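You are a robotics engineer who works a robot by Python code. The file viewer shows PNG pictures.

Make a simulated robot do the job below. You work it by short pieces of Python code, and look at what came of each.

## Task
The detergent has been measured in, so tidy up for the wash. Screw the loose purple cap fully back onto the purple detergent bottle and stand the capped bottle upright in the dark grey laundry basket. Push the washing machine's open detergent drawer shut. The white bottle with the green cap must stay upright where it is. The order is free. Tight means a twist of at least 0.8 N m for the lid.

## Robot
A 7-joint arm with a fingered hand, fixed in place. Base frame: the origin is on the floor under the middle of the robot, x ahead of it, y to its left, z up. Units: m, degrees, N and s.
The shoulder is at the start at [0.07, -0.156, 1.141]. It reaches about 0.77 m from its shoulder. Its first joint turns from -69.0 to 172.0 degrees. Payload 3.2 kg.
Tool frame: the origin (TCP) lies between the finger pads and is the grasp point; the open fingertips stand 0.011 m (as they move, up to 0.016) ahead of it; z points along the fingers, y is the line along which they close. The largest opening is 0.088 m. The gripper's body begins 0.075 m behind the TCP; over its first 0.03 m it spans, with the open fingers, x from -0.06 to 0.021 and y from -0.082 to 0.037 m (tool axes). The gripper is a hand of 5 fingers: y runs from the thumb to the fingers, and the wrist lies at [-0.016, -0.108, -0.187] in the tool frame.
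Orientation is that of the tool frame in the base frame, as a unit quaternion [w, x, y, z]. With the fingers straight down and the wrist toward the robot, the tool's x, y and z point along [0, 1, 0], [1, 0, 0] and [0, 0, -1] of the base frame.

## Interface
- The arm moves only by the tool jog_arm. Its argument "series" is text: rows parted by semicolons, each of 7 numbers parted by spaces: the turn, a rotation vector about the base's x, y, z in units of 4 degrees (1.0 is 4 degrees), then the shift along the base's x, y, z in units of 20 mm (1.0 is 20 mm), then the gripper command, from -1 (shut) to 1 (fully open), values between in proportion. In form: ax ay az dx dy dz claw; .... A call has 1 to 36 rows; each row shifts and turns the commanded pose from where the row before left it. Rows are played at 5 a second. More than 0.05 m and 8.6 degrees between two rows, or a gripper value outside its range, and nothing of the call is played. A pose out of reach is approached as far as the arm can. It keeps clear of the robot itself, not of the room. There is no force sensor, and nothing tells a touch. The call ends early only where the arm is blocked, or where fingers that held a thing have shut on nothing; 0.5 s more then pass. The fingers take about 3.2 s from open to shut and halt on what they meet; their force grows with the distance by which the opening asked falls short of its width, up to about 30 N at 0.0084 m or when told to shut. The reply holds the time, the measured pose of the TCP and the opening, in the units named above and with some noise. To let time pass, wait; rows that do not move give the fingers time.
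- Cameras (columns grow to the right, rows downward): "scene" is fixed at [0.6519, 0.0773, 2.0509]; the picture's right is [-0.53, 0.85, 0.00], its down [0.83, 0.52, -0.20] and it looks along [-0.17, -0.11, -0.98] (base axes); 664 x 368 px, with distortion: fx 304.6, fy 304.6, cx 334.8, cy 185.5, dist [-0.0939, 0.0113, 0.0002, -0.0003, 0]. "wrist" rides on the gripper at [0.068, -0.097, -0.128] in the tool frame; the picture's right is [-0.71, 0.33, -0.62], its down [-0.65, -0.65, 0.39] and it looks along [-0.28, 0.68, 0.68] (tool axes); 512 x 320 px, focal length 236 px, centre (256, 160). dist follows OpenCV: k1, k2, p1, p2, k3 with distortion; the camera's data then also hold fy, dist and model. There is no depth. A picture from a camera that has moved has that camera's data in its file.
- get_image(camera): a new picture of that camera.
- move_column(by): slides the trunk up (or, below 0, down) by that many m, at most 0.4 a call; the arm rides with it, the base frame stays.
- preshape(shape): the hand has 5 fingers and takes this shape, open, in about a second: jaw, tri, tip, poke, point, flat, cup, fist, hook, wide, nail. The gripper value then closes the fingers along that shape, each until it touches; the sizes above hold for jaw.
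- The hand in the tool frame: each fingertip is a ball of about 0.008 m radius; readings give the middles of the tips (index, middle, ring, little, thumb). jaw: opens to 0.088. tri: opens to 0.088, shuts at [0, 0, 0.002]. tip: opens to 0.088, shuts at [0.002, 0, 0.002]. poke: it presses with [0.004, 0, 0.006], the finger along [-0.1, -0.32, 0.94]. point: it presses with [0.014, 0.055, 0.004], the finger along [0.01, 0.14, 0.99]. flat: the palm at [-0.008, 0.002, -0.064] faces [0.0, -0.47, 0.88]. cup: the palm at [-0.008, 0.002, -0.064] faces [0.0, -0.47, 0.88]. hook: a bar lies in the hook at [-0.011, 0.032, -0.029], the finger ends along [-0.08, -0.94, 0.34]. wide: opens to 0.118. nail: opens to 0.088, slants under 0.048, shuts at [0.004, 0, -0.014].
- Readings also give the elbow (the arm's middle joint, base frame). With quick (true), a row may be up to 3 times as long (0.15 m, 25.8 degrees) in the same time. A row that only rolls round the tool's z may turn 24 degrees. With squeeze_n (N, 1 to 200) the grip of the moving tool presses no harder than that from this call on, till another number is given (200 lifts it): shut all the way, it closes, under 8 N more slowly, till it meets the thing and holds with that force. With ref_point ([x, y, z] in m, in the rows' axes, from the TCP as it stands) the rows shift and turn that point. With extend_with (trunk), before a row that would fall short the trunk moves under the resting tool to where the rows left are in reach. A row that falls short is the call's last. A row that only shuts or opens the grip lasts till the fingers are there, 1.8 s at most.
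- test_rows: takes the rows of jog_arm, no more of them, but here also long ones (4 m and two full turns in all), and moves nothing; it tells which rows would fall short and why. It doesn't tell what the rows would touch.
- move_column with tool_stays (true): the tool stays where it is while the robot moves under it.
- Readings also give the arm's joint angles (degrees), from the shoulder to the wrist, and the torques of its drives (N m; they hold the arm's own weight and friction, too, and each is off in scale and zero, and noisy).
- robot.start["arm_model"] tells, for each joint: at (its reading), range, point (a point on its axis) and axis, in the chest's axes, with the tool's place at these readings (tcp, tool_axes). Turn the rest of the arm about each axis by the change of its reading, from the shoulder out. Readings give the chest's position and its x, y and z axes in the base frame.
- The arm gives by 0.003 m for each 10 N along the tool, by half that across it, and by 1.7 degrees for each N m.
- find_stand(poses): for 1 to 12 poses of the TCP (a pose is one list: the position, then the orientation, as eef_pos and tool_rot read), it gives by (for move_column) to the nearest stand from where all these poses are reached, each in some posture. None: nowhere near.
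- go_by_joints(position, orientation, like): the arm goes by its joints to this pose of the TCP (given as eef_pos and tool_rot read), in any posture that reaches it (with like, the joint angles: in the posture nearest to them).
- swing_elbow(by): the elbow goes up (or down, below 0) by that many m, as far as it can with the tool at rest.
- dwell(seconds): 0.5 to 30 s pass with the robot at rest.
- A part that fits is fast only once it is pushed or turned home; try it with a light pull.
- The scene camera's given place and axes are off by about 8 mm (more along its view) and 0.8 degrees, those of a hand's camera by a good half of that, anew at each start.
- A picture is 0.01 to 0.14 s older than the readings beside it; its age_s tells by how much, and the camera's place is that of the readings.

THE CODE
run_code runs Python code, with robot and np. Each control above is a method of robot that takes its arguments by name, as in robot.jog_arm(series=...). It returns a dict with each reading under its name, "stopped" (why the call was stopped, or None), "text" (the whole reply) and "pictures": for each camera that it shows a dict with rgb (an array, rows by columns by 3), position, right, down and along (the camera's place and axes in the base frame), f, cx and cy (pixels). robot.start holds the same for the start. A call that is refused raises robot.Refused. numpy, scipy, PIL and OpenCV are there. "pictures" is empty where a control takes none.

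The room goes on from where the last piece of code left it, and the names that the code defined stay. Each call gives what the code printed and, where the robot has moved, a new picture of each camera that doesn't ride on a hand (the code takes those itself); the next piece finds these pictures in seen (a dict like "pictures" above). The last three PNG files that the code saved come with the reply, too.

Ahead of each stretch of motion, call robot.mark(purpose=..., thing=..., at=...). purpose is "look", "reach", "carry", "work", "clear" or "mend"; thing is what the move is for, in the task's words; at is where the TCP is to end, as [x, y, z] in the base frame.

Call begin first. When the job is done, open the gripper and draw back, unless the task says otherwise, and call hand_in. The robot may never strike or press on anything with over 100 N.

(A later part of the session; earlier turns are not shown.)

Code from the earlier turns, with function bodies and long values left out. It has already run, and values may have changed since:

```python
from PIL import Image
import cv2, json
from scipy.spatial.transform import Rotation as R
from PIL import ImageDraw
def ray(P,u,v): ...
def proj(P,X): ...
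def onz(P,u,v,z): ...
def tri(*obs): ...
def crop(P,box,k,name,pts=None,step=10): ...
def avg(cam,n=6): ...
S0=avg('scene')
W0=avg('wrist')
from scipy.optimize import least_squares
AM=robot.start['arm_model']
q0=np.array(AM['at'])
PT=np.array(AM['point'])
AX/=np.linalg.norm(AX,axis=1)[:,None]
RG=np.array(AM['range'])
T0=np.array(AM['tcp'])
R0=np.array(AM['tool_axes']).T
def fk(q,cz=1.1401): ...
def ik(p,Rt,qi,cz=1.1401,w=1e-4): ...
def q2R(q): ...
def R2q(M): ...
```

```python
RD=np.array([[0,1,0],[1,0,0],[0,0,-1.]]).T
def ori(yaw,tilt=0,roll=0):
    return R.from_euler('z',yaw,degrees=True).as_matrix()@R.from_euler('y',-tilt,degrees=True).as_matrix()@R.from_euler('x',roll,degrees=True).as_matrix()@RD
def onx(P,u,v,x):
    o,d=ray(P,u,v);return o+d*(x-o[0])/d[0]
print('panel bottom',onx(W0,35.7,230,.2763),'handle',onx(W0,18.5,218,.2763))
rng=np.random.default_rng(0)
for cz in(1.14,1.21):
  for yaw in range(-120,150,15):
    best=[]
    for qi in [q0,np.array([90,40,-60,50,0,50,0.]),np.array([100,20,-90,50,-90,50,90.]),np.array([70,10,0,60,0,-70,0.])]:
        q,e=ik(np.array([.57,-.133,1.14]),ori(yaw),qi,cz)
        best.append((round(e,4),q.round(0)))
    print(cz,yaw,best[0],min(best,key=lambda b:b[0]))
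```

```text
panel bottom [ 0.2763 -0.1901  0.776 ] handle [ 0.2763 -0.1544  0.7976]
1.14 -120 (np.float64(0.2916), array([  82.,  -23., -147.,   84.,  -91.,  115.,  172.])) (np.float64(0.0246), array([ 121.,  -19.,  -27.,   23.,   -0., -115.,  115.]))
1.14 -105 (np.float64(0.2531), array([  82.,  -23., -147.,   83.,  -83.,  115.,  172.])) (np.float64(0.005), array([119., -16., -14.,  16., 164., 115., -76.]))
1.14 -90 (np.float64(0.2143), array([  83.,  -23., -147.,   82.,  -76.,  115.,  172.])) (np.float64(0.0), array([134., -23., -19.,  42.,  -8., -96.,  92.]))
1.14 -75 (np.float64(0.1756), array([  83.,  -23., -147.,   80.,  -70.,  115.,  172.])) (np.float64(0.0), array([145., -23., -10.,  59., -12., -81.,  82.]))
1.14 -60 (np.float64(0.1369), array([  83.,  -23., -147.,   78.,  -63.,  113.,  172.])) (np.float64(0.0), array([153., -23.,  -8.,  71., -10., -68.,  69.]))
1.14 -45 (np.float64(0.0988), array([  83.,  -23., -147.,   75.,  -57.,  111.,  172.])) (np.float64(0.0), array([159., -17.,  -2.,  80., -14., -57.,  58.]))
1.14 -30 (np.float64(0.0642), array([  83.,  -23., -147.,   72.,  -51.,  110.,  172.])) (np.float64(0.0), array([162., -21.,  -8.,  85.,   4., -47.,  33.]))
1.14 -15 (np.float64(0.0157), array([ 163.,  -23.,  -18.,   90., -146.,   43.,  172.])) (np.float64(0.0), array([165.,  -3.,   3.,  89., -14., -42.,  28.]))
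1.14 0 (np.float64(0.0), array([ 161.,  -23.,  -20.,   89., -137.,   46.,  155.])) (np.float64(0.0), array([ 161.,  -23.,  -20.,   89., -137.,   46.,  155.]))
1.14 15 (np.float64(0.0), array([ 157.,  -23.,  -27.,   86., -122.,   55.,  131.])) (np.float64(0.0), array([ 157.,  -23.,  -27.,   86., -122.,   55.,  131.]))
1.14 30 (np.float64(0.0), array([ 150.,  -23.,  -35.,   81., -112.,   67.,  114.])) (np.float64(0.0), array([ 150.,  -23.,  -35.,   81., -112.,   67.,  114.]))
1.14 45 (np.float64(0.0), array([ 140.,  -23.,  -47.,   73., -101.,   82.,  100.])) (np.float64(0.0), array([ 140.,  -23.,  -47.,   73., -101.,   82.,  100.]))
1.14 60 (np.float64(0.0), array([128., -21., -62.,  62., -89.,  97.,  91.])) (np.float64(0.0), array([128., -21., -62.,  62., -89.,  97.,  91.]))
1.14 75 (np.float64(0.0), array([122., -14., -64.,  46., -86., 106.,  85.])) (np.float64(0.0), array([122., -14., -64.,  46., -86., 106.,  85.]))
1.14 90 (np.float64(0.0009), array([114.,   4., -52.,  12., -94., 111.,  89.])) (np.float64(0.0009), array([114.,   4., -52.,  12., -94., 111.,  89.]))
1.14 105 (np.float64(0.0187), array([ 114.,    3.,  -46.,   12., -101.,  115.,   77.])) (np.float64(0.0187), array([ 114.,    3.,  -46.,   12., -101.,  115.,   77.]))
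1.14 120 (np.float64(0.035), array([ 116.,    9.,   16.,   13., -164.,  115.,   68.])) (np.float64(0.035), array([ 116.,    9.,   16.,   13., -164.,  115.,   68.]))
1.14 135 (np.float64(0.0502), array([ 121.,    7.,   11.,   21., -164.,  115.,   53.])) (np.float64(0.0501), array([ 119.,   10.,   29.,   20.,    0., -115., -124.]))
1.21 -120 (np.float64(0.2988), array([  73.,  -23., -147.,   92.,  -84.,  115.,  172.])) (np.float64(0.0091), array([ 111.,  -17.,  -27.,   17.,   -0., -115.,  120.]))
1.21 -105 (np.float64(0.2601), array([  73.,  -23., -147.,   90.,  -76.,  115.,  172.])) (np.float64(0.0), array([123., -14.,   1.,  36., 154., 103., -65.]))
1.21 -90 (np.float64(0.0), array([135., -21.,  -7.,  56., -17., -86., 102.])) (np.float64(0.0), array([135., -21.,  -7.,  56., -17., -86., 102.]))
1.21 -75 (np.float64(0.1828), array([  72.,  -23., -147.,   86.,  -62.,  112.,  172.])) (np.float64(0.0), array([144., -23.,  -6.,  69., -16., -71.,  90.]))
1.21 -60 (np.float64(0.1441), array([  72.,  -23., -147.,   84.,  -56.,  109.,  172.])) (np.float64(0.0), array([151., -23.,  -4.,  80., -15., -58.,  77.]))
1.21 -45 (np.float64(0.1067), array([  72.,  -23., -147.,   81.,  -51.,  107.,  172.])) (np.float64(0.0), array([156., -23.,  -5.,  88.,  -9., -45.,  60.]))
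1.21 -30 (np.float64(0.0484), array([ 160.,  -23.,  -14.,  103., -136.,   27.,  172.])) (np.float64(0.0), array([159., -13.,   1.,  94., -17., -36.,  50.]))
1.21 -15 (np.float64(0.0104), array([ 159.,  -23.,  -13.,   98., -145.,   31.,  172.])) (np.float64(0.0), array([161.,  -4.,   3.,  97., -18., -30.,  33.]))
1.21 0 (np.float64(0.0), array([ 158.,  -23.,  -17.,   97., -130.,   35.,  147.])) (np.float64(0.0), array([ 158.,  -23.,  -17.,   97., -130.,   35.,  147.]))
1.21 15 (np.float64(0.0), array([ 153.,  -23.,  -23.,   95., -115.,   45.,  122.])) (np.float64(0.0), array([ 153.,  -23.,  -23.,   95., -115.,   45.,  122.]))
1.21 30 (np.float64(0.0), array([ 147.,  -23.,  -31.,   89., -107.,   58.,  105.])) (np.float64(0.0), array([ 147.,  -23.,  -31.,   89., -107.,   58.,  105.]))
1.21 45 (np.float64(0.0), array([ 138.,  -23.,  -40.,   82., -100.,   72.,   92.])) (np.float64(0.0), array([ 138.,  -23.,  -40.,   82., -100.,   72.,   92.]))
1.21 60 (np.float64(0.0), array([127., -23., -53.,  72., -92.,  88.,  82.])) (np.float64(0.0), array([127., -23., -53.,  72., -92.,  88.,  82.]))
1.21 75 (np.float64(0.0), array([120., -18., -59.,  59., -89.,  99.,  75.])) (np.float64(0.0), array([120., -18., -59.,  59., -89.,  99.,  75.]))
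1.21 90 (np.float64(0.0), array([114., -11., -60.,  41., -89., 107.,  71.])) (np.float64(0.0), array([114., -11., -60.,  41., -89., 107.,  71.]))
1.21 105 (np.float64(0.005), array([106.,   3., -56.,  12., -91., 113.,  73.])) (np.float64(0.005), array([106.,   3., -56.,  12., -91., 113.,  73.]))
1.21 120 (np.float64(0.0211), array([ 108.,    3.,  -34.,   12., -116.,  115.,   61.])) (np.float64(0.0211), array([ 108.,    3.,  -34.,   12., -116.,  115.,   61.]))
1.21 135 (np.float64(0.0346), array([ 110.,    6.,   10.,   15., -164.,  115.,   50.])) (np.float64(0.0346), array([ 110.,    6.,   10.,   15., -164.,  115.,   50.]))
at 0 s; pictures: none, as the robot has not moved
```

```python
def sols(p,Rt,cz,n=25):
    out=[]
    for _ in range(n):
        qi=rng.uniform(RG[:,0],RG[:,1])
        q,e=ik(np.array(p),Rt,qi,cz)
        if e<5e-4: out.append(q)
    return out
import time;t=time.time()
for yaw,tilt in[(0,45),(30,30),(45,20),(75,0)]:
    print(yaw,tilt)
    for q in sorted(sols([.24,-.14,.83],ori(yaw,tilt),1.21,16),key=lambda q:q[2]):
        P=fk(q,1.21)[2];print('  ',q.round(0),'elbow',P[3].round(2),'wrist',P[5].round(2))
print(time.time()-t)
for yaw,tilt in[(0,45),(0,30),(30,30),(45,20),(75,0)]:
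    print(yaw,tilt,robot.find_stand(poses=[[.22,-.14,.83]+R2q(ori(yaw,tilt)),[.36,-.14,.83]+R2q(ori(yaw,tilt))])['text'])
```

```text
0 45
   [ 117.  131.  -27.  120. -113.   61.  -46.] elbow [-0.07 -0.33  1.11] wrist [ 0.03 -0.16  0.89]
   [114. 136. -23. 120.  62. -58. 136.] elbow [-0.09 -0.32  1.11] wrist [ 0.03 -0.16  0.89]
   [ 112.  141.  -19.  120. -123.   54.  -41.] elbow [-0.11 -0.3   1.11] wrist [ 0.03 -0.16  0.89]
   [110. 144. -17. 120.  54. -51. 141.] elbow [-0.11 -0.29  1.11] wrist [ 0.03 -0.16  0.89]
   [  48.   51.   29.  120.  113. -115.  134.] elbow [ 0.18 -0.34  1.08] wrist [ 0.03 -0.16  0.89]
   [ 35.  60.  44. 120. -76. 105. -50.] elbow [ 0.13 -0.36  1.08] wrist [ 0.03 -0.16  0.89]
   [ 33.  61.  47. 120. -77. 104. -50.] elbow [ 0.13 -0.36  1.09] wrist [ 0.03 -0.16  0.89]
   [ 20.  66.  61. 120. -82.  98. -51.] elbow [ 0.1  -0.37  1.09] wrist [ 0.03 -0.16  0.89]
   [ 11.  67.  71. 120. -84.  95. -51.] elbow [ 0.08 -0.37  1.09] wrist [ 0.03 -0.16  0.89]
   [-19.  68. 103. 120. -92.  85. -52.] elbow [ 0.04 -0.38  1.1 ] wrist [ 0.03 -0.16  0.89]
30 30
   [134.  85. -42. 130.  84. -54. 140.] elbow [ 0.09 -0.4   1.2 ] wrist [ 0.09 -0.25  0.94]
   [ 81.  11. -16. 130. -47. 115. -20.] elbow [ 0.31 -0.21  1.15] wrist [ 0.09 -0.25  0.94]
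   [ 81.  11. -16. 130. -47. 115. -20.] elbow [ 0.31 -0.21  1.15] wrist [ 0.09 -0.25  0.94]
   [  83.   20.  -14.  130.  125. -109.  154.] elbow [ 0.3  -0.25  1.16] wrist [ 0.09 -0.25  0.94]
   [ 86.  30. -13. 130. -62. 101. -30.] elbow [ 0.28 -0.28  1.17] wrist [ 0.09 -0.25  0.94]
   [  97.  137.   11.  130.   11.  -20. -171.] elbow [-0.1  -0.33  1.16] wrist [ 0.09 -0.25  0.94]
   [ 100.  147.   12.  130.  -18.  -20. -146.] elbow [-0.13 -0.3   1.15] wrist [ 0.09 -0.25  0.94]
   [ 100.  147.   12.  130.  -18.  -20. -146.] elbow [-0.13 -0.3   1.15] wrist [ 0.09 -0.25  0.94]
   [ 34.  94.  60. 130. -99.  50. -39.] elbow [ 0.06 -0.41  1.2 ] wrist [ 0.09 -0.25  0.94]
   [ -3.  93.  96. 130. -98.  52. -39.] elbow [ 0.07 -0.41  1.2 ] wrist [ 0.09 -0.25  0.94]
   [-52.  96. 144. 130.  85. -55. 140.] elbow [ 0.09 -0.4   1.2 ] wrist [ 0.09 -0.25  0.94]
45 20
   [ -49.  -22. -147.  133.   70.   81.   87.] elbow [-0.09 -0.08  1.04] wrist [ 0.13 -0.27  0.97]
   [ -49.  -22. -147.  133.   69.   81.   87.] elbow [-0.09 -0.08  1.04] wrist [ 0.13 -0.27  0.97]
   [149.  74. -47. 133. -98.  36. -33.] elbow [ 0.11 -0.4   1.24] wrist [ 0.13 -0.27  0.97]
   [134.  69. -35. 133. -94.  42. -34.] elbow [ 0.14 -0.39  1.25] wrist [ 0.13 -0.27  0.97]
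   [133.  68. -34. 133.  87. -43. 146.] elbow [ 0.14 -0.39  1.25] wrist [ 0.13 -0.27  0.97]
   [132.  68. -34. 133.  87. -43. 146.] elbow [ 0.14 -0.39  1.25] wrist [ 0.13 -0.27  0.97]
   [113.  49. -22. 133.  99. -62. 147.] elbow [ 0.22 -0.35  1.25] wrist [ 0.13 -0.27  0.97]
   [110.  43. -21. 133. -78.  67. -32.] elbow [ 0.24 -0.33  1.25] wrist [ 0.13 -0.27  0.97]
   [105. 147.  21. 133. 105.  30.  90.] elbow [-0.12 -0.3   1.13] wrist [ 0.13 -0.27  0.97]
   [  81.  114.   31.  133.   24.  -13. -172.] elbow [-0.02 -0.39  1.2 ] wrist [ 0.13 -0.27  0.97]
   [ 73. 109.  38. 133.  43. -15. 172.] elbow [ 0.   -0.4   1.21] wrist [ 0.13 -0.27  0.97]
   [ 68. 108.  41. 133.  49. -17. 167.] elbow [ 0.01 -0.4   1.21] wrist [ 0.13 -0.27  0.97]
   [ 53. 104.  55. 133.  60. -21. 158.] elbow [ 0.03 -0.4   1.22] wrist [ 0.13 -0.27  0.97]
   [-25. 104. 127. 133.  80. -35. 147.] elbow [ 0.1  -0.4   1.24] wrist [ 0.13 -0.27  0.97]
75 0
   [160.  74. -35. 135. 114.  11. 109.] elbow [ 0.11 -0.4   1.25] wrist [ 0.23 -0.25  1.02]
   [112. -12. -24. 135. 111. -69. 166.] elbow [ 0.31 -0.11  1.28] wrist [ 0.23 -0.25  1.02]
   [112. -11. -24. 135. -70.  68. -14.] elbow [ 0.31 -0.12  1.28] wrist [ 0.23 -0.25  1.02]
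   [ 146.   65.  -23.  135.   -9.   -5. -122.] elbow [ 0.15 -0.38  1.28] wrist [ 0.23 -0.25  1.02]
   [ 139.   57.  -20.  135. -125.    8.   -2.] elbow [ 0.17 -0.37  1.29] wrist [ 0.23 -0.25  1.02]
   [ 139.   56.  -19.  135. -122.    9.   -5.] elbow [ 0.18 -0.37  1.29] wrist [ 0.23 -0.25  1.02]
   [138.  55. -19. 135.  62. -10. 172.] elbow [ 0.18 -0.36  1.29] wrist [ 0.23 -0.25  1.02]
   [124.  21. -18. 135.  95. -40. 158.] elbow [ 0.28 -0.25  1.32] wrist [ 0.23 -0.25  1.02]
   [127.  30. -17. 135. -90.  31. -23.] elbow [ 0.25 -0.29  1.32] wrist [ 0.23 -0.25  1.02]
   [ 75. 101.  56. 135. -88. -28. -60.] elbow [ 0.04 -0.4   1.2 ] wrist [ 0.23 -0.25  1.02]
   [ 47.  99.  82. 135.  95.  24. 119.] elbow [ 0.06 -0.41  1.22] wrist [ 0.23 -0.25  1.02]
   [ 47.  99.  83. 135.  95.  24. 119.] elbow [ 0.06 -0.41  1.22] wrist [ 0.23 -0.25  1.02]
   [ 28.  99. 101. 135.  98.  21. 119.] elbow [ 0.07 -0.41  1.22] wrist [ 0.23 -0.25  1.02]
   [  5. 100. 122. 135. 101.  18. 117.] elbow [ 0.08 -0.4   1.23] wrist [ 0.23 -0.25  1.02]
   [ -9. 103. 136. 135. 106.  15. 114.] elbow [ 0.1  -0.4   1.24] wrist [ 0.23 -0.25  1.02]
2.5880589485168457
0 45 by: 0.0
0 30 by: None
30 30 by: -0.5
45 20 by: -0.4
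75 0 by: -0.3
at 0 s; pictures: scene
```

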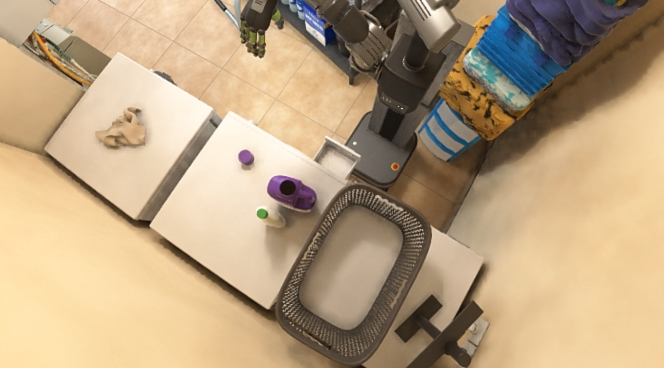

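```python
robot.mark(purpose='reach',thing='detergent drawer',at=[0.21,-0.16,0.80])
r=robot.move_column(by=0.072);print(r['text'])
r=robot.preshape(shape='tri');print(r['text'])
W1=avg('wrist');r1=r
Image.fromarray(W1['rgb']).resize((1536,960),Image.BICUBIC).save('w.png')
```

```text
time_s: 1.5
eef_pos: [0.2839, -0.354, 1.4105]
tool_rot: [-0.001, 0.707, 0.707, 0.0]
opening: 0.0879
shape: jaw
fingertips: [[0.0089, 0.0507, -0.0018], [-0.01, 0.0513, 0.0037], [-0.0279, 0.0511, -0.0011], [-0.0463, 0.0473, -0.0196], [0.0002, -0.0541, 0.0018]]
joint angles: [153.3, -16.4, -103.9, 82.3, -114.1, 113.0, 106.0]
joint torques: [6.86, -2.13, -2.85, -3.44, 0.98, -0.16, 0.08]
elbow: [0.1718, -0.1117, 1.4348]
trunk travel left (down, up): [-0.838, 0.002]
chest position: [0.0006, -0.0014, 1.2119]
chest axes: [[1.0, 0.0, -0.0002], [0.0, 1.0, 0.0013], [0.0002, -0.0013, 1.0]]
time_s: 2.4
eef_pos: [0.284, -0.354, 1.411]
tool_rot: [-0.001, 0.707, 0.707, 0.0]
opening: 0.088
shape: tri
fingertips: [[0.01, 0.05, -0.0012], [-0.01, 0.0513, 0.0037], [-0.0284, -0.0045, -0.0439], [-0.0419, -0.0073, -0.0471], [0.0002, -0.0541, 0.0018]]
joint angles: [153.3, -16.4, -103.9, 82.1, -114.1, 113.1, 106.1]
joint torques: [6.22, -2.72, -2.83, -3.31, 0.95, -0.32, 0.0]
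elbow: [0.1718, -0.1117, 1.4348]
trunk travel left (down, up): [-0.838, 0.002]
chest position: [0.0003, -0.0014, 1.2119]
chest axes: [[1.0, 0.0, 0.0], [0.0, 1.0, 0.0012], [0.0, -0.0012, 1.0]]
at 2 s; pictures: scene, w.png
```

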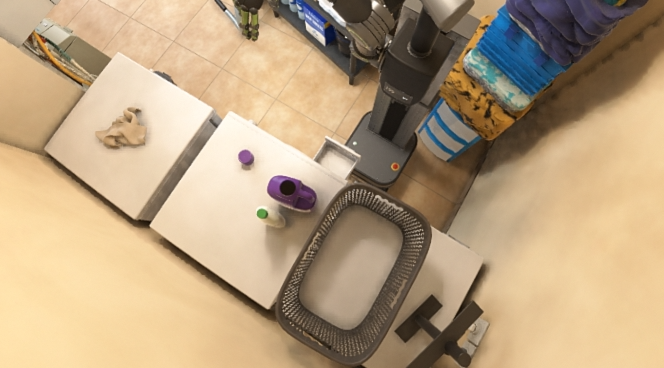

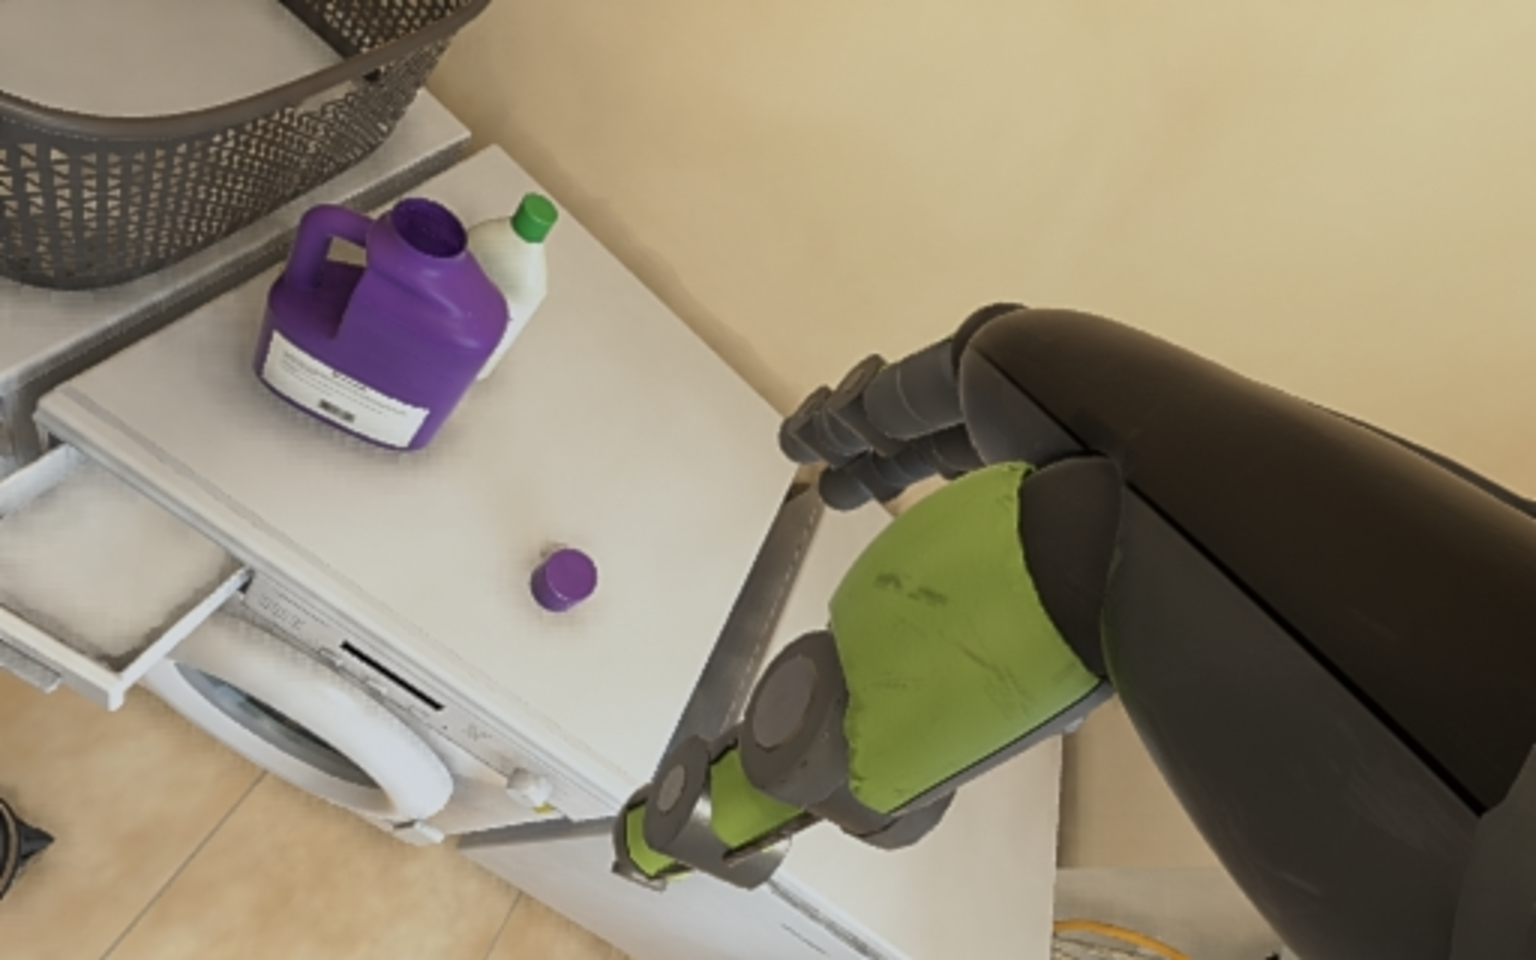

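```python
from scipy.interpolate import CubicSpline, PchipInterpolator
st={'r':r}
def pose(r=None):
    r=r or st['r'];return np.array(r['eef_pos']),q2R(r['tool_rot'])
def g_of(op): return float(np.clip(op/0.088*2-1,-1,1))
def path(wps,vmax=0.04,wmax=7.0,ramp=3,n=None):
    # wps: rows x,y,z,yaw,tilt,roll,g
    wps=np.array(wps,float)
    d=np.maximum(np.linalg.norm(np.diff(wps[:,:3],axis=0),axis=1)/vmax,np.linalg.norm(np.diff(wps[:,3:6],axis=0),axis=1)/wmax)+1e-3
    s=np.r_[0,np.cumsum(d)];cs=PchipInterpolator(s,wps)
    ss=np.linspace(0,s[-1],600);X=cs(ss)
    dd=np.maximum(np.linalg.norm(np.diff(X[:,:3],axis=0),axis=1)/vmax,np.linalg.norm(np.diff(X[:,3:6],axis=0),axis=1)/wmax)+1e-9
    L=np.r_[0,np.cumsum(dd)]
    for m in ([n] if n else range(1,200)):
        v=np.minimum(1,np.minimum(np.arange(1,m+1),np.arange(m,0,-1))/ramp)
        if v.sum()>=L[-1]:break
    u=np.r_[0,np.cumsum(v)]/v.sum()*L[-1]
    return cs(np.interp(u,L,ss))
def rows(X):
    out=[]
    for a,b in zip(X[:-1],X[1:]):
        rv=R.from_matrix(ori(*b[3:6])@ori(*a[3:6]).T).as_rotvec(degrees=True)/4
        out.append(' '.join('%.4f'%v for v in np.r_[rv,(b[:3]-a[:3])/.02,np.clip(b[6],-1,1)]))
    return '; '.join(out)
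def ypr(M):
    e=R.from_matrix(M@RD.T).as_euler('ZYX',degrees=True);return np.array([e[0],-e[1],e[2]])
def show(r):
    print('t',r['time_s'],'pos',r['eef_pos'],'ypr',ypr(q2R(r['tool_rot'])).round(1),'open',r['opening'],'stopped',r['stopped'],'\n  q',r['joint angles'],'tq',r['joint torques'],'chest',r['chest position'][2])
cmd=np.array([.284,-.354,1.411,0,0,0,1.])
def go(wps,test=False,sq=None,**k):
    global cmd
    X=path([cmd]+[list(w) for w in wps],**k)
    if test:
        print(len(X)-1,'rows',robot.test_rows(series=rows(X))['text']);return X
    kw={} if sq is None else {'squeeze_n':sq}
    r=robot.jog_arm(series=rows(X),**kw);st['r']=r;cmd=X[-1].copy();show(r)
    if r['stopped']:print(r['text'])
    return r
for yaw,tilt in[(20,45),(30,40),(10,45)]:
    go([[.29,-.37,1.08,yaw*.6,tilt*.5,0,1],[.22,-.28,.85,yaw,tilt*.9,0,1],[.20,-.14,.795,yaw,tilt,0,1]],test=True)
```

```text
21 rows would fall short: row 3 (row 3: the arm would meet the robot's body; short by 0.025 m and 2.0 degrees; another posture of the arm reaches the last pose; with extend_with the robot looks for a place from which the rows are in reach)
fingertips at the last pose, as now bent (base frame): [[0.231, -0.116, 0.832], [0.241, -0.134, 0.83], [0.178, -0.176, 0.823], [0.179, -0.19, 0.825], [0.168, -0.15, 0.757]]
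21 rows every row is in reach
fingertips at the last pose, as now bent (base frame): [[0.229, -0.11, 0.829], [0.243, -0.126, 0.827], [0.188, -0.178, 0.826], [0.191, -0.192, 0.828], [0.167, -0.157, 0.76]]
21 rows would fall short: row 3 (row 3: the arm would meet the robot's body; short by 0.029 m and 2.0 degrees; another posture of the arm reaches the last pose; with extend_with the robot looks for a place from which the rows are in reach)
fingertips at the last pose, as now bent (base frame): [[0.234, -0.122, 0.832], [0.241, -0.141, 0.83], [0.172, -0.171, 0.823], [0.17, -0.186, 0.825], [0.166, -0.144, 0.757]]
at 2 s; pictures: scene
```

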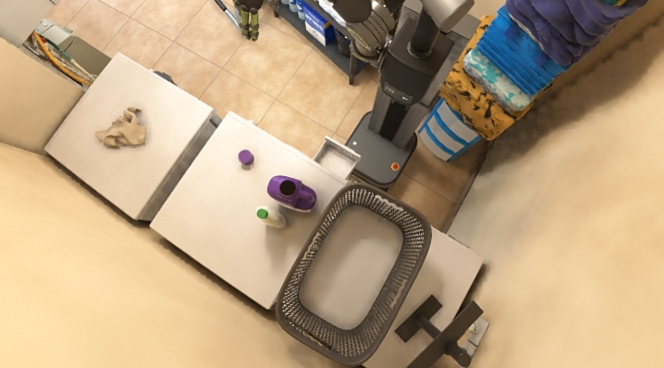

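```python
wp=[[.29,-.38,1.08,18,20,0,1],[.22,-.28,.85,30,36,0,1],[.195,-.14,.798,30,40,0,1]]
X=path([cmd]+wp);t=robot.test_rows(series=rows(X))['text'];print(t)
if t.startswith('every'):
    robot.mark(purpose='reach',thing='detergent drawer',at=wp[-1][:3])
    r2=go(wp)
    W2=avg('wrist');Image.fromarray(W2['rgb']).resize((1536,960),Image.BICUBIC).save('w.png')
    S2=avg('scene');crop(S2,(280,90,390,200),10,'a.png')
```

```text
every row is in reach
fingertips at the last pose, as now bent (base frame): [[0.224, -0.11, 0.832], [0.237, -0.126, 0.83], [0.182, -0.178, 0.83], [0.186, -0.192, 0.831], [0.162, -0.158, 0.764]]
t 7.1 pos [0.1944, -0.1388, 0.7993] ypr [30.  39.9  0.1] open 0.088 stopped None 
  q [132.1, 104.5, -45.3, 112.7, -120.0, 61.1, -30.8] tq [-0.98, -4.32, -0.28, 2.69, -0.78, 1.4, 0.11] chest 1.212
at 7 s; pictures: scene, w.png, a.png
```

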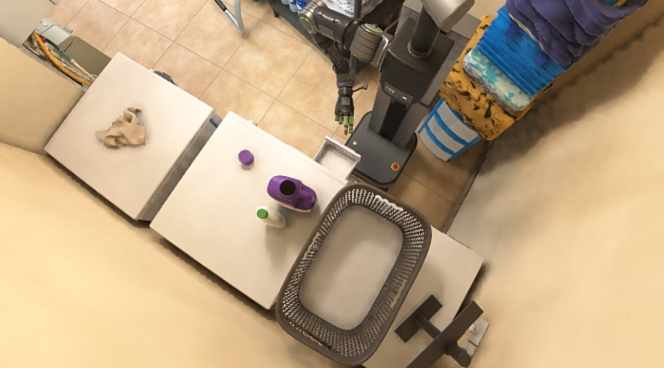

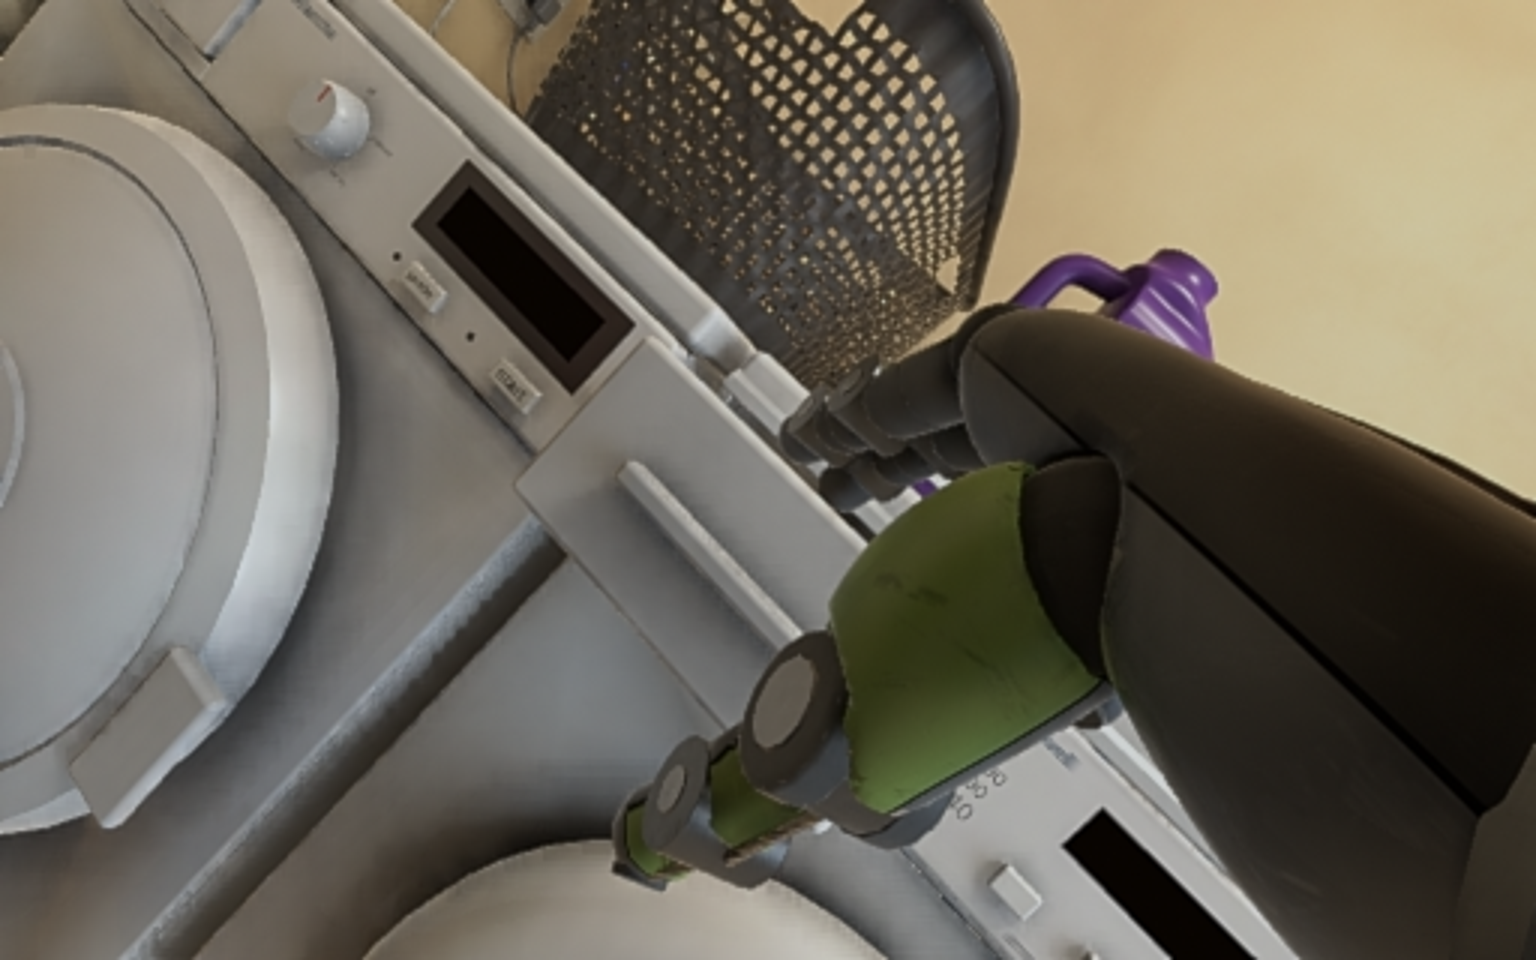

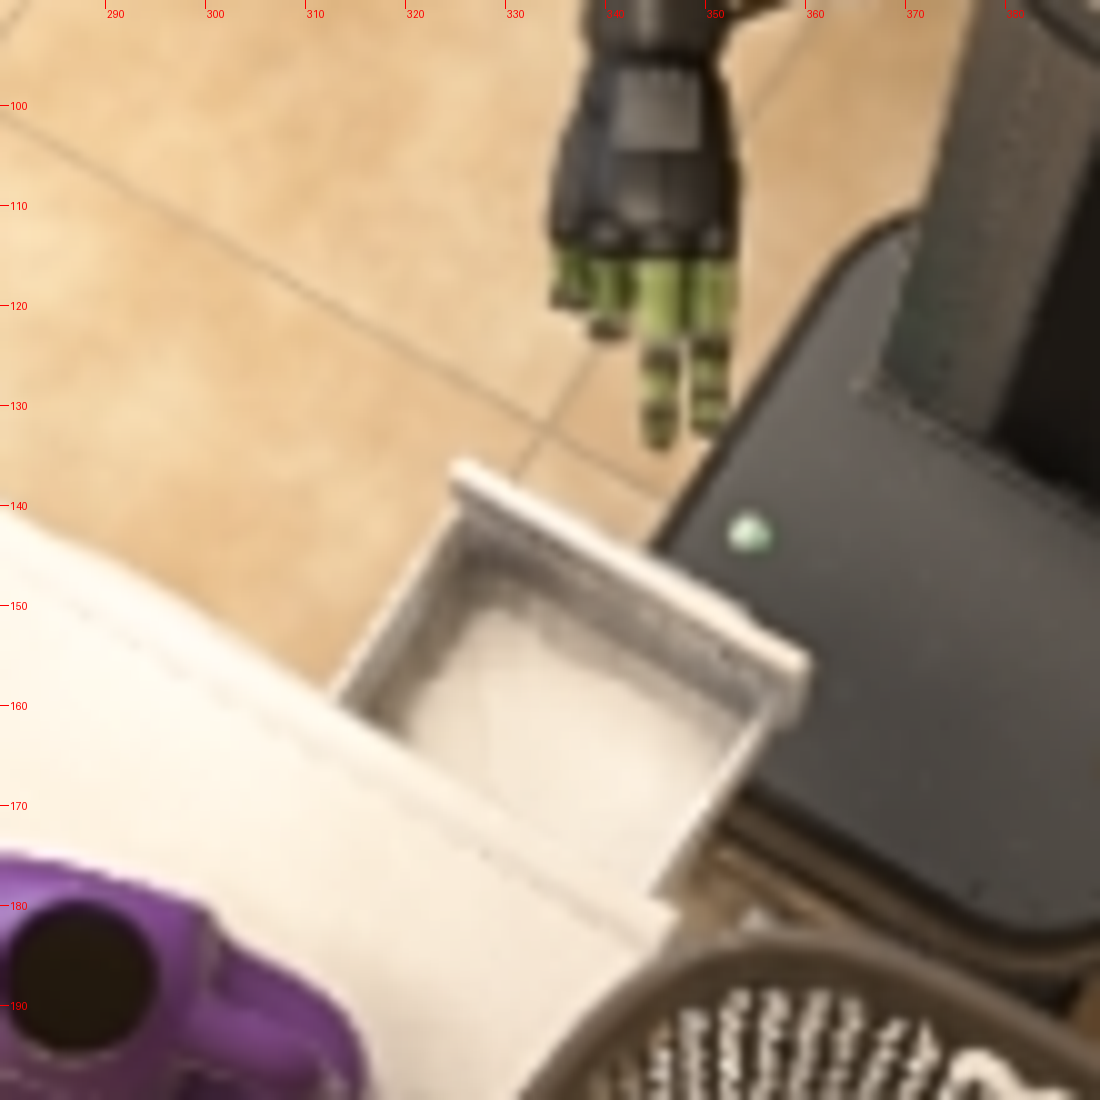

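```python
def p3(x,y,k=3):return (x+.5)/k-.5,(y+.5)/k-.5
print('TL',tri((W2,*p3(648,337)),(S0,360.5+3.7,155+3.5)),onx(W2,*p3(648,337),.278),'BL',onx(W2,*p3(515,487),.278),'handle',onx(W2,*p3(630,463),.262),onx(W2,*p3(618,477),.262))
print('display TL',tri((W2,*p3(1102,808)),(W0,120.3,206.3),(W1,*p3(346,642))))
print('display BL',tri((W2,*p3(1063,848)),(W0,118.6,209),(W1,*p3(341,648))))
print('washer FL',tri((W2,*p3(767,352)),(W0,9.5,116),(W1,*p3(42,398))))
print('mouth',tri((W2,*p3(1192,270)),(W0,153.8,52.5),(W1,*p3(430,229))))
crop(W2,(370,70,420,115),20,'a.png',step=5);crop(W1,(120,55,170,100),20,'b.png',step=5);crop(W2,(200,90,320,200),9,'c.png')
```

```text
TL (array([ 0.2739, -0.018 ,  0.8193]), [0.0027, 0.0027]) [ 0.278  -0.0189  0.8189] BL [ 0.278  -0.0203  0.7382] handle [ 0.262  -0.0563  0.7826] [ 0.262  -0.0566  0.7758]
display TL (array([ 0.4022, -0.2882,  0.804 ]), [0.0037, 0.0036, 0.0011])
display BL (array([ 0.4031, -0.2893,  0.7773]), [0.0041, 0.0033, 0.0014])
washer FL (array([ 0.4112, -0.005 ,  0.8539]), [0.0034, 0.0033, 0.0009])
mouth (array([ 0.5713, -0.1388,  1.1116]), [0.0026, 0.0019, 0.0008])
at 7 s; pictures: a.png, b.png, c.png
```

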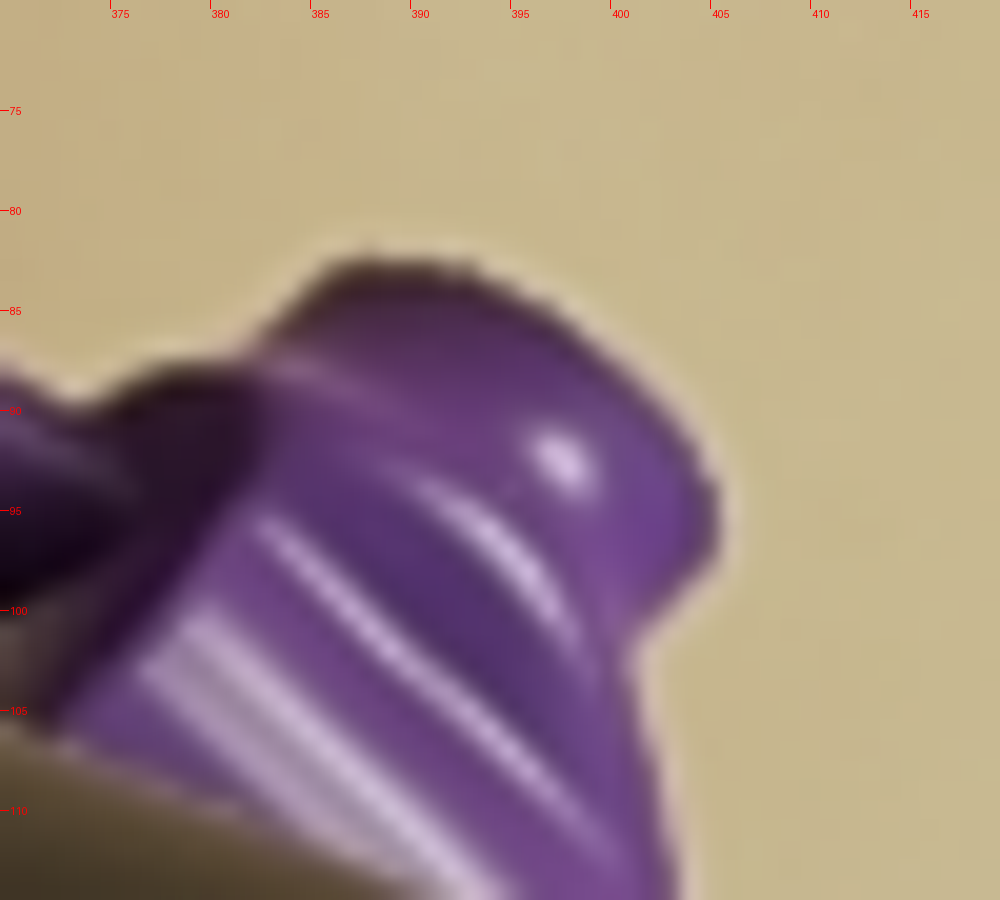

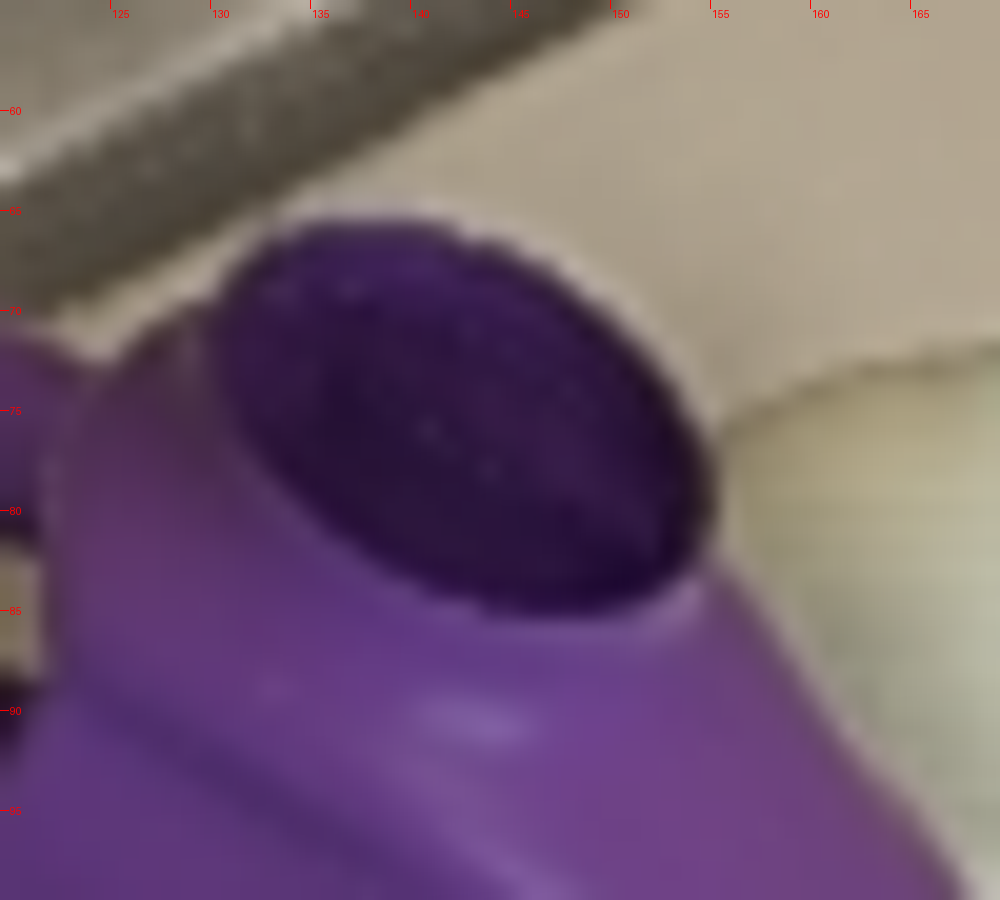

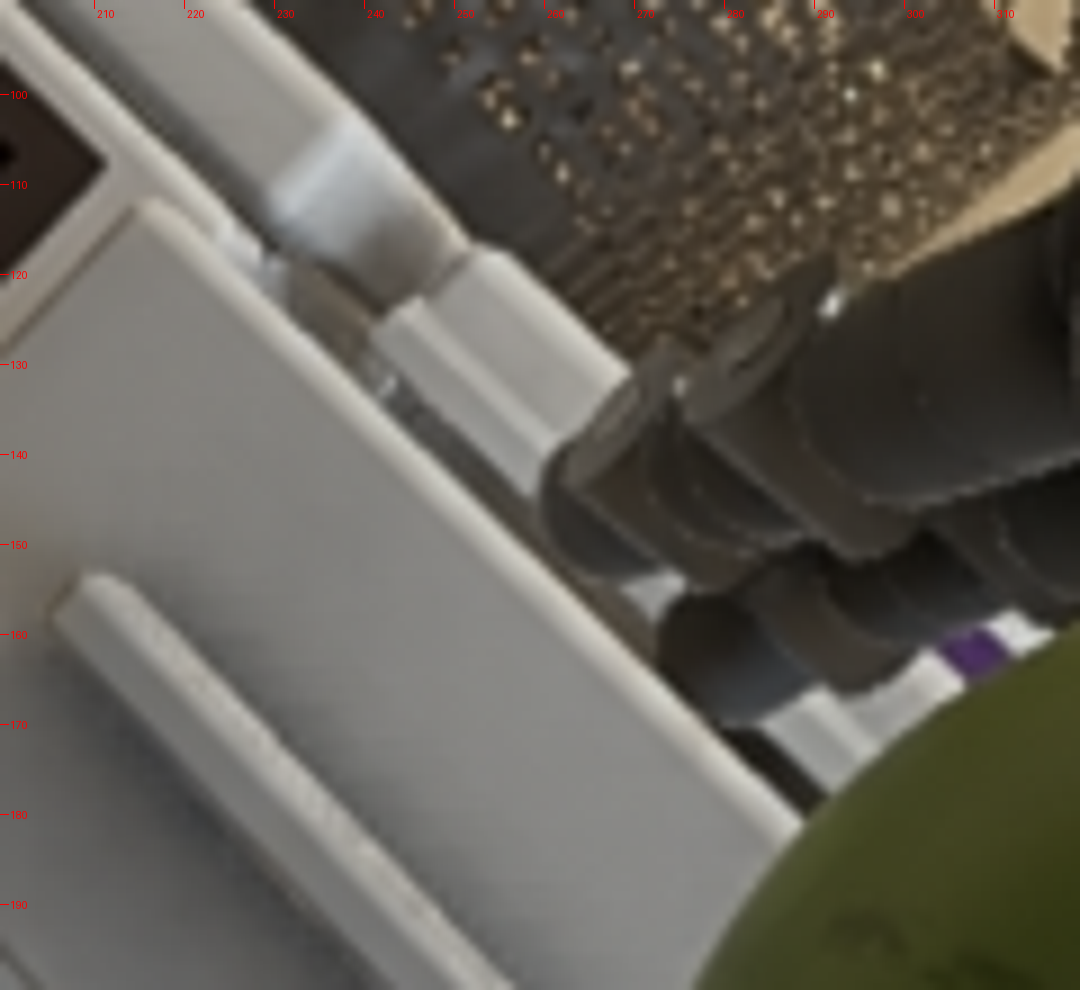

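```python
wp=[[.218,-.128,.770,28,41,0,1],[.28,-.125,.769,24,43,0,1],[.334,-.122,.769,20,44,0,1]]
X=path([cmd]+wp,vmax=.014);t=robot.test_rows(series=rows(X))['text'];print(t)
if t.startswith('every'):
    robot.mark(purpose='work',thing='detergent drawer',at=wp[-1][:3])
    r3=go(wp,vmax=.014);print(r3['fingertips'])
    W3=avg('wrist');Image.fromarray(W3['rgb']).resize((1536,960),Image.BICUBIC).save('w.png')
    S3=avg('scene');crop(S3,(280,90,390,200),10,'a.png')
```

```text
every row is in reach
fingertips at the last pose, as now bent (base frame): [[0.365, -0.099, 0.805], [0.376, -0.116, 0.804], [0.311, -0.158, 0.801], [0.31, -0.174, 0.803], [0.301, -0.133, 0.732]]
t 10.4 pos [0.3355, -0.1195, 0.7691] ypr [20.2 44.1 -0. ] open 0.088 stopped None 
  q [151.7, 125.3, -41.1, 101.6, -117.0, 44.4, -29.7] tq [2.43, -3.76, 2.22, 3.3, -0.38, 1.56, 0.03] chest 1.212
[[0.01, 0.05, -0.0012], [-0.0088, 0.0521, 0.0027], [-0.0283, -0.0045, -0.0467], [-0.042, -0.0075, -0.054], [0.0002, -0.0541, 0.0018]]
at 10 s; pictures: scene, w.png, a.png
```

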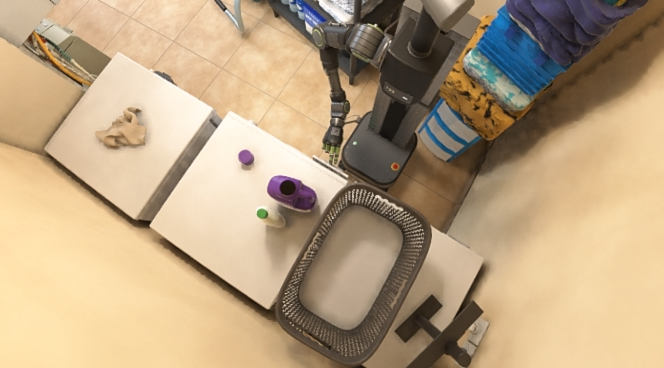

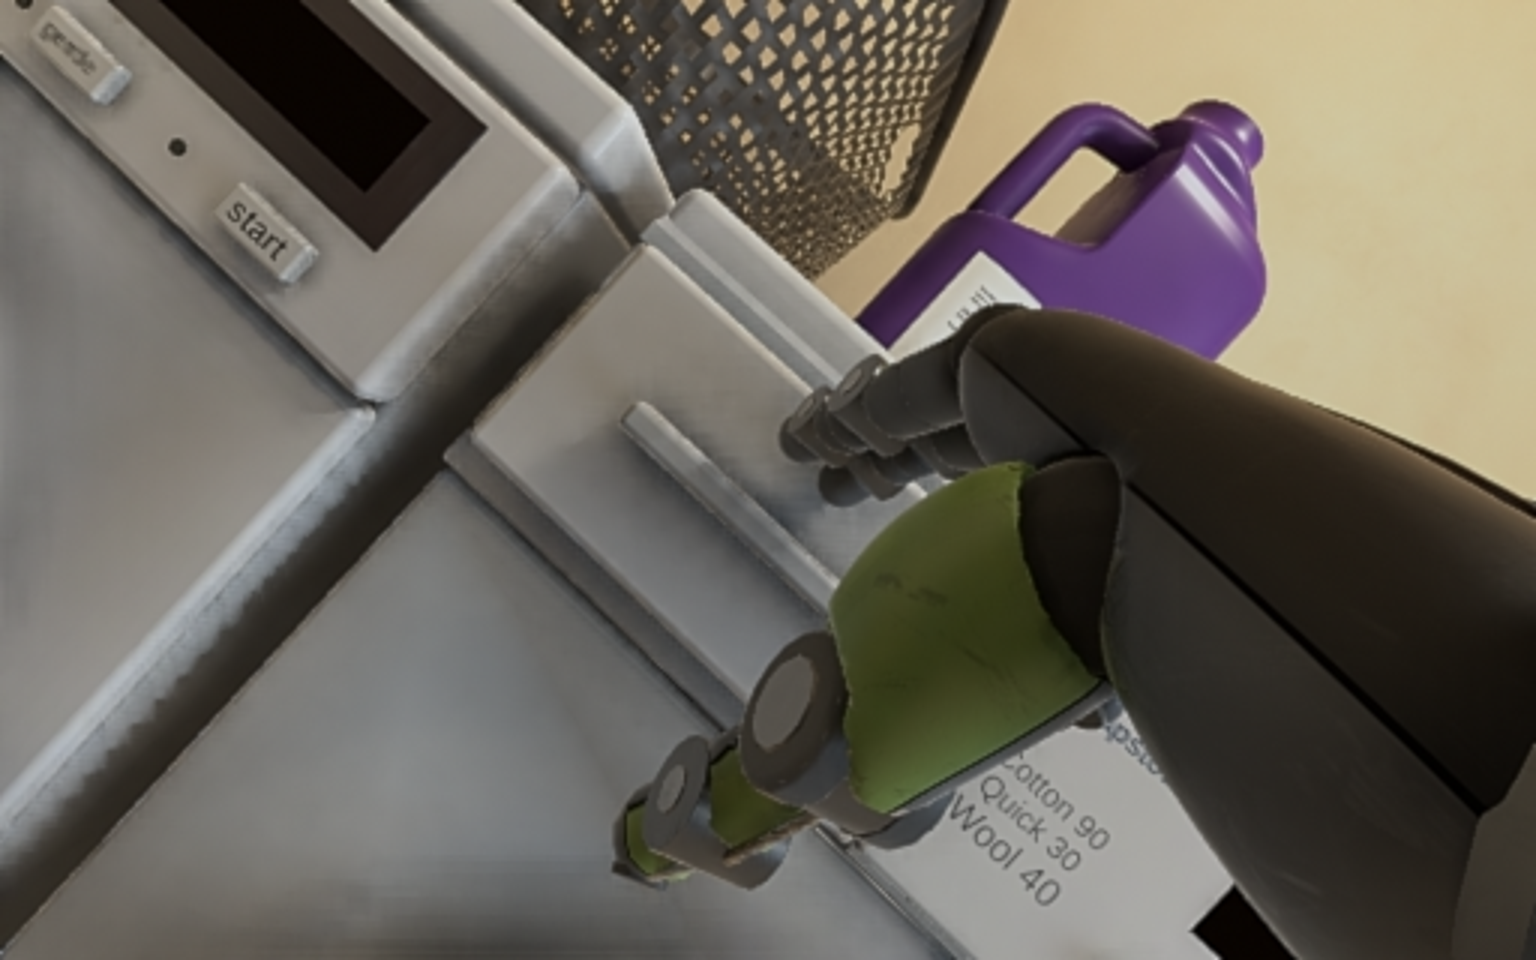

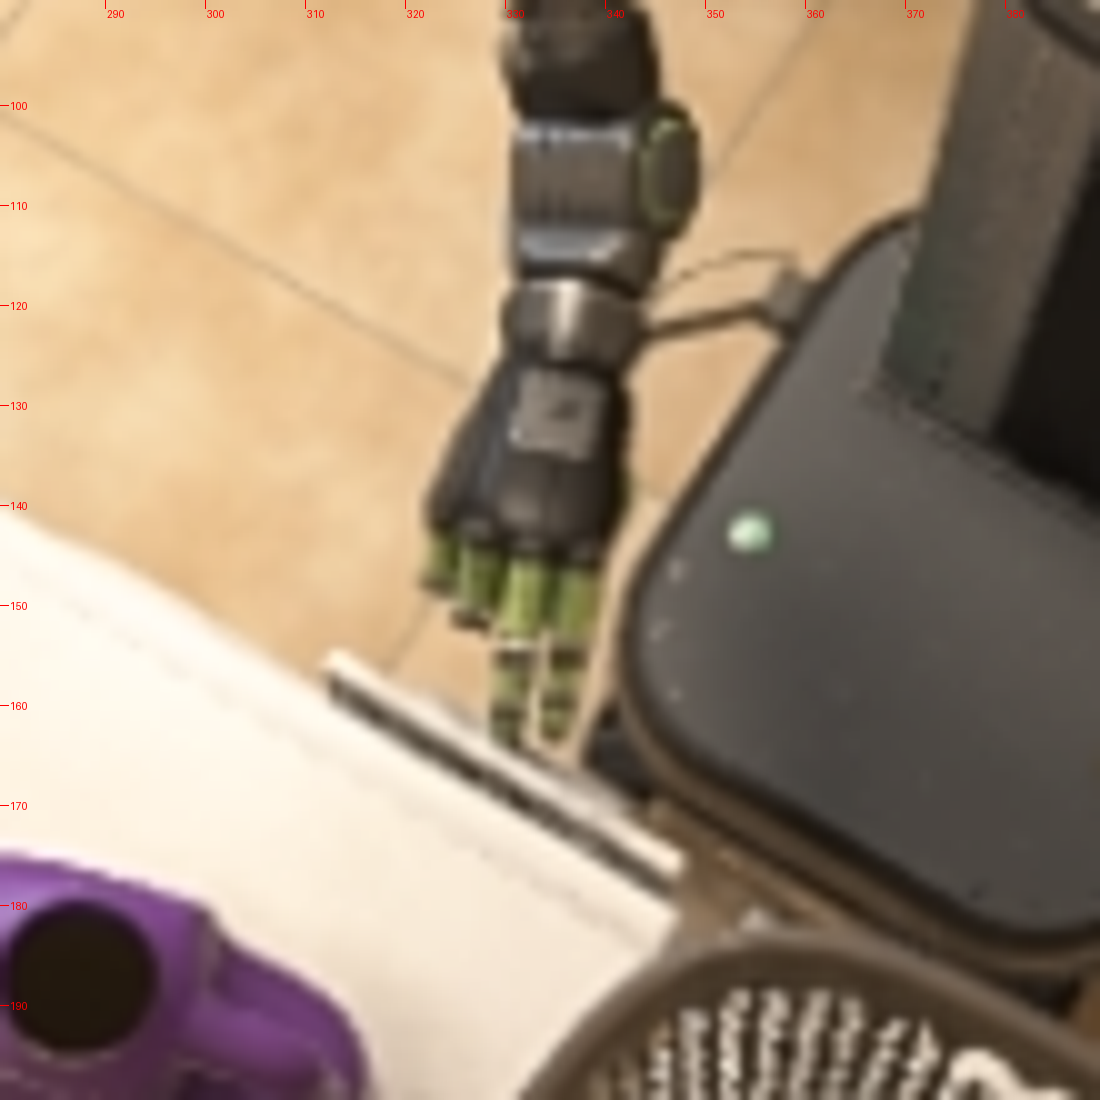

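```python
robot.mark(purpose='work',thing='detergent drawer',at=[.353,-.122,.769])
r4=go([[.353,-.122,.769,20,44,0,1]],vmax=.006,ramp=2);print(r4['fingertips'])
W4=avg('wrist');Image.fromarray(W4['rgb']).resize((1536,960),Image.BICUBIC).save('w.png')
S4=avg('scene');crop(S4,(280,90,390,200),10,'a.png')
```

```text
t 12.6 pos [0.354, -0.12, 0.7701] ypr [20.1 44.1  0. ] open 0.088 stopped None 
  q [154.6, 126.6, -40.9, 100.5, -116.5, 41.7, -29.4] tq [3.44, -3.17, 2.08, 3.35, -0.48, 1.36, -0.01] chest 1.212
[[0.01, 0.05, -0.0012], [-0.0089, 0.0521, 0.004], [-0.0283, -0.0045, -0.0467], [-0.042, -0.0075, -0.054], [0.0002, -0.0541, 0.0018]]
at 13 s; pictures: scene, w.png, a.png
```

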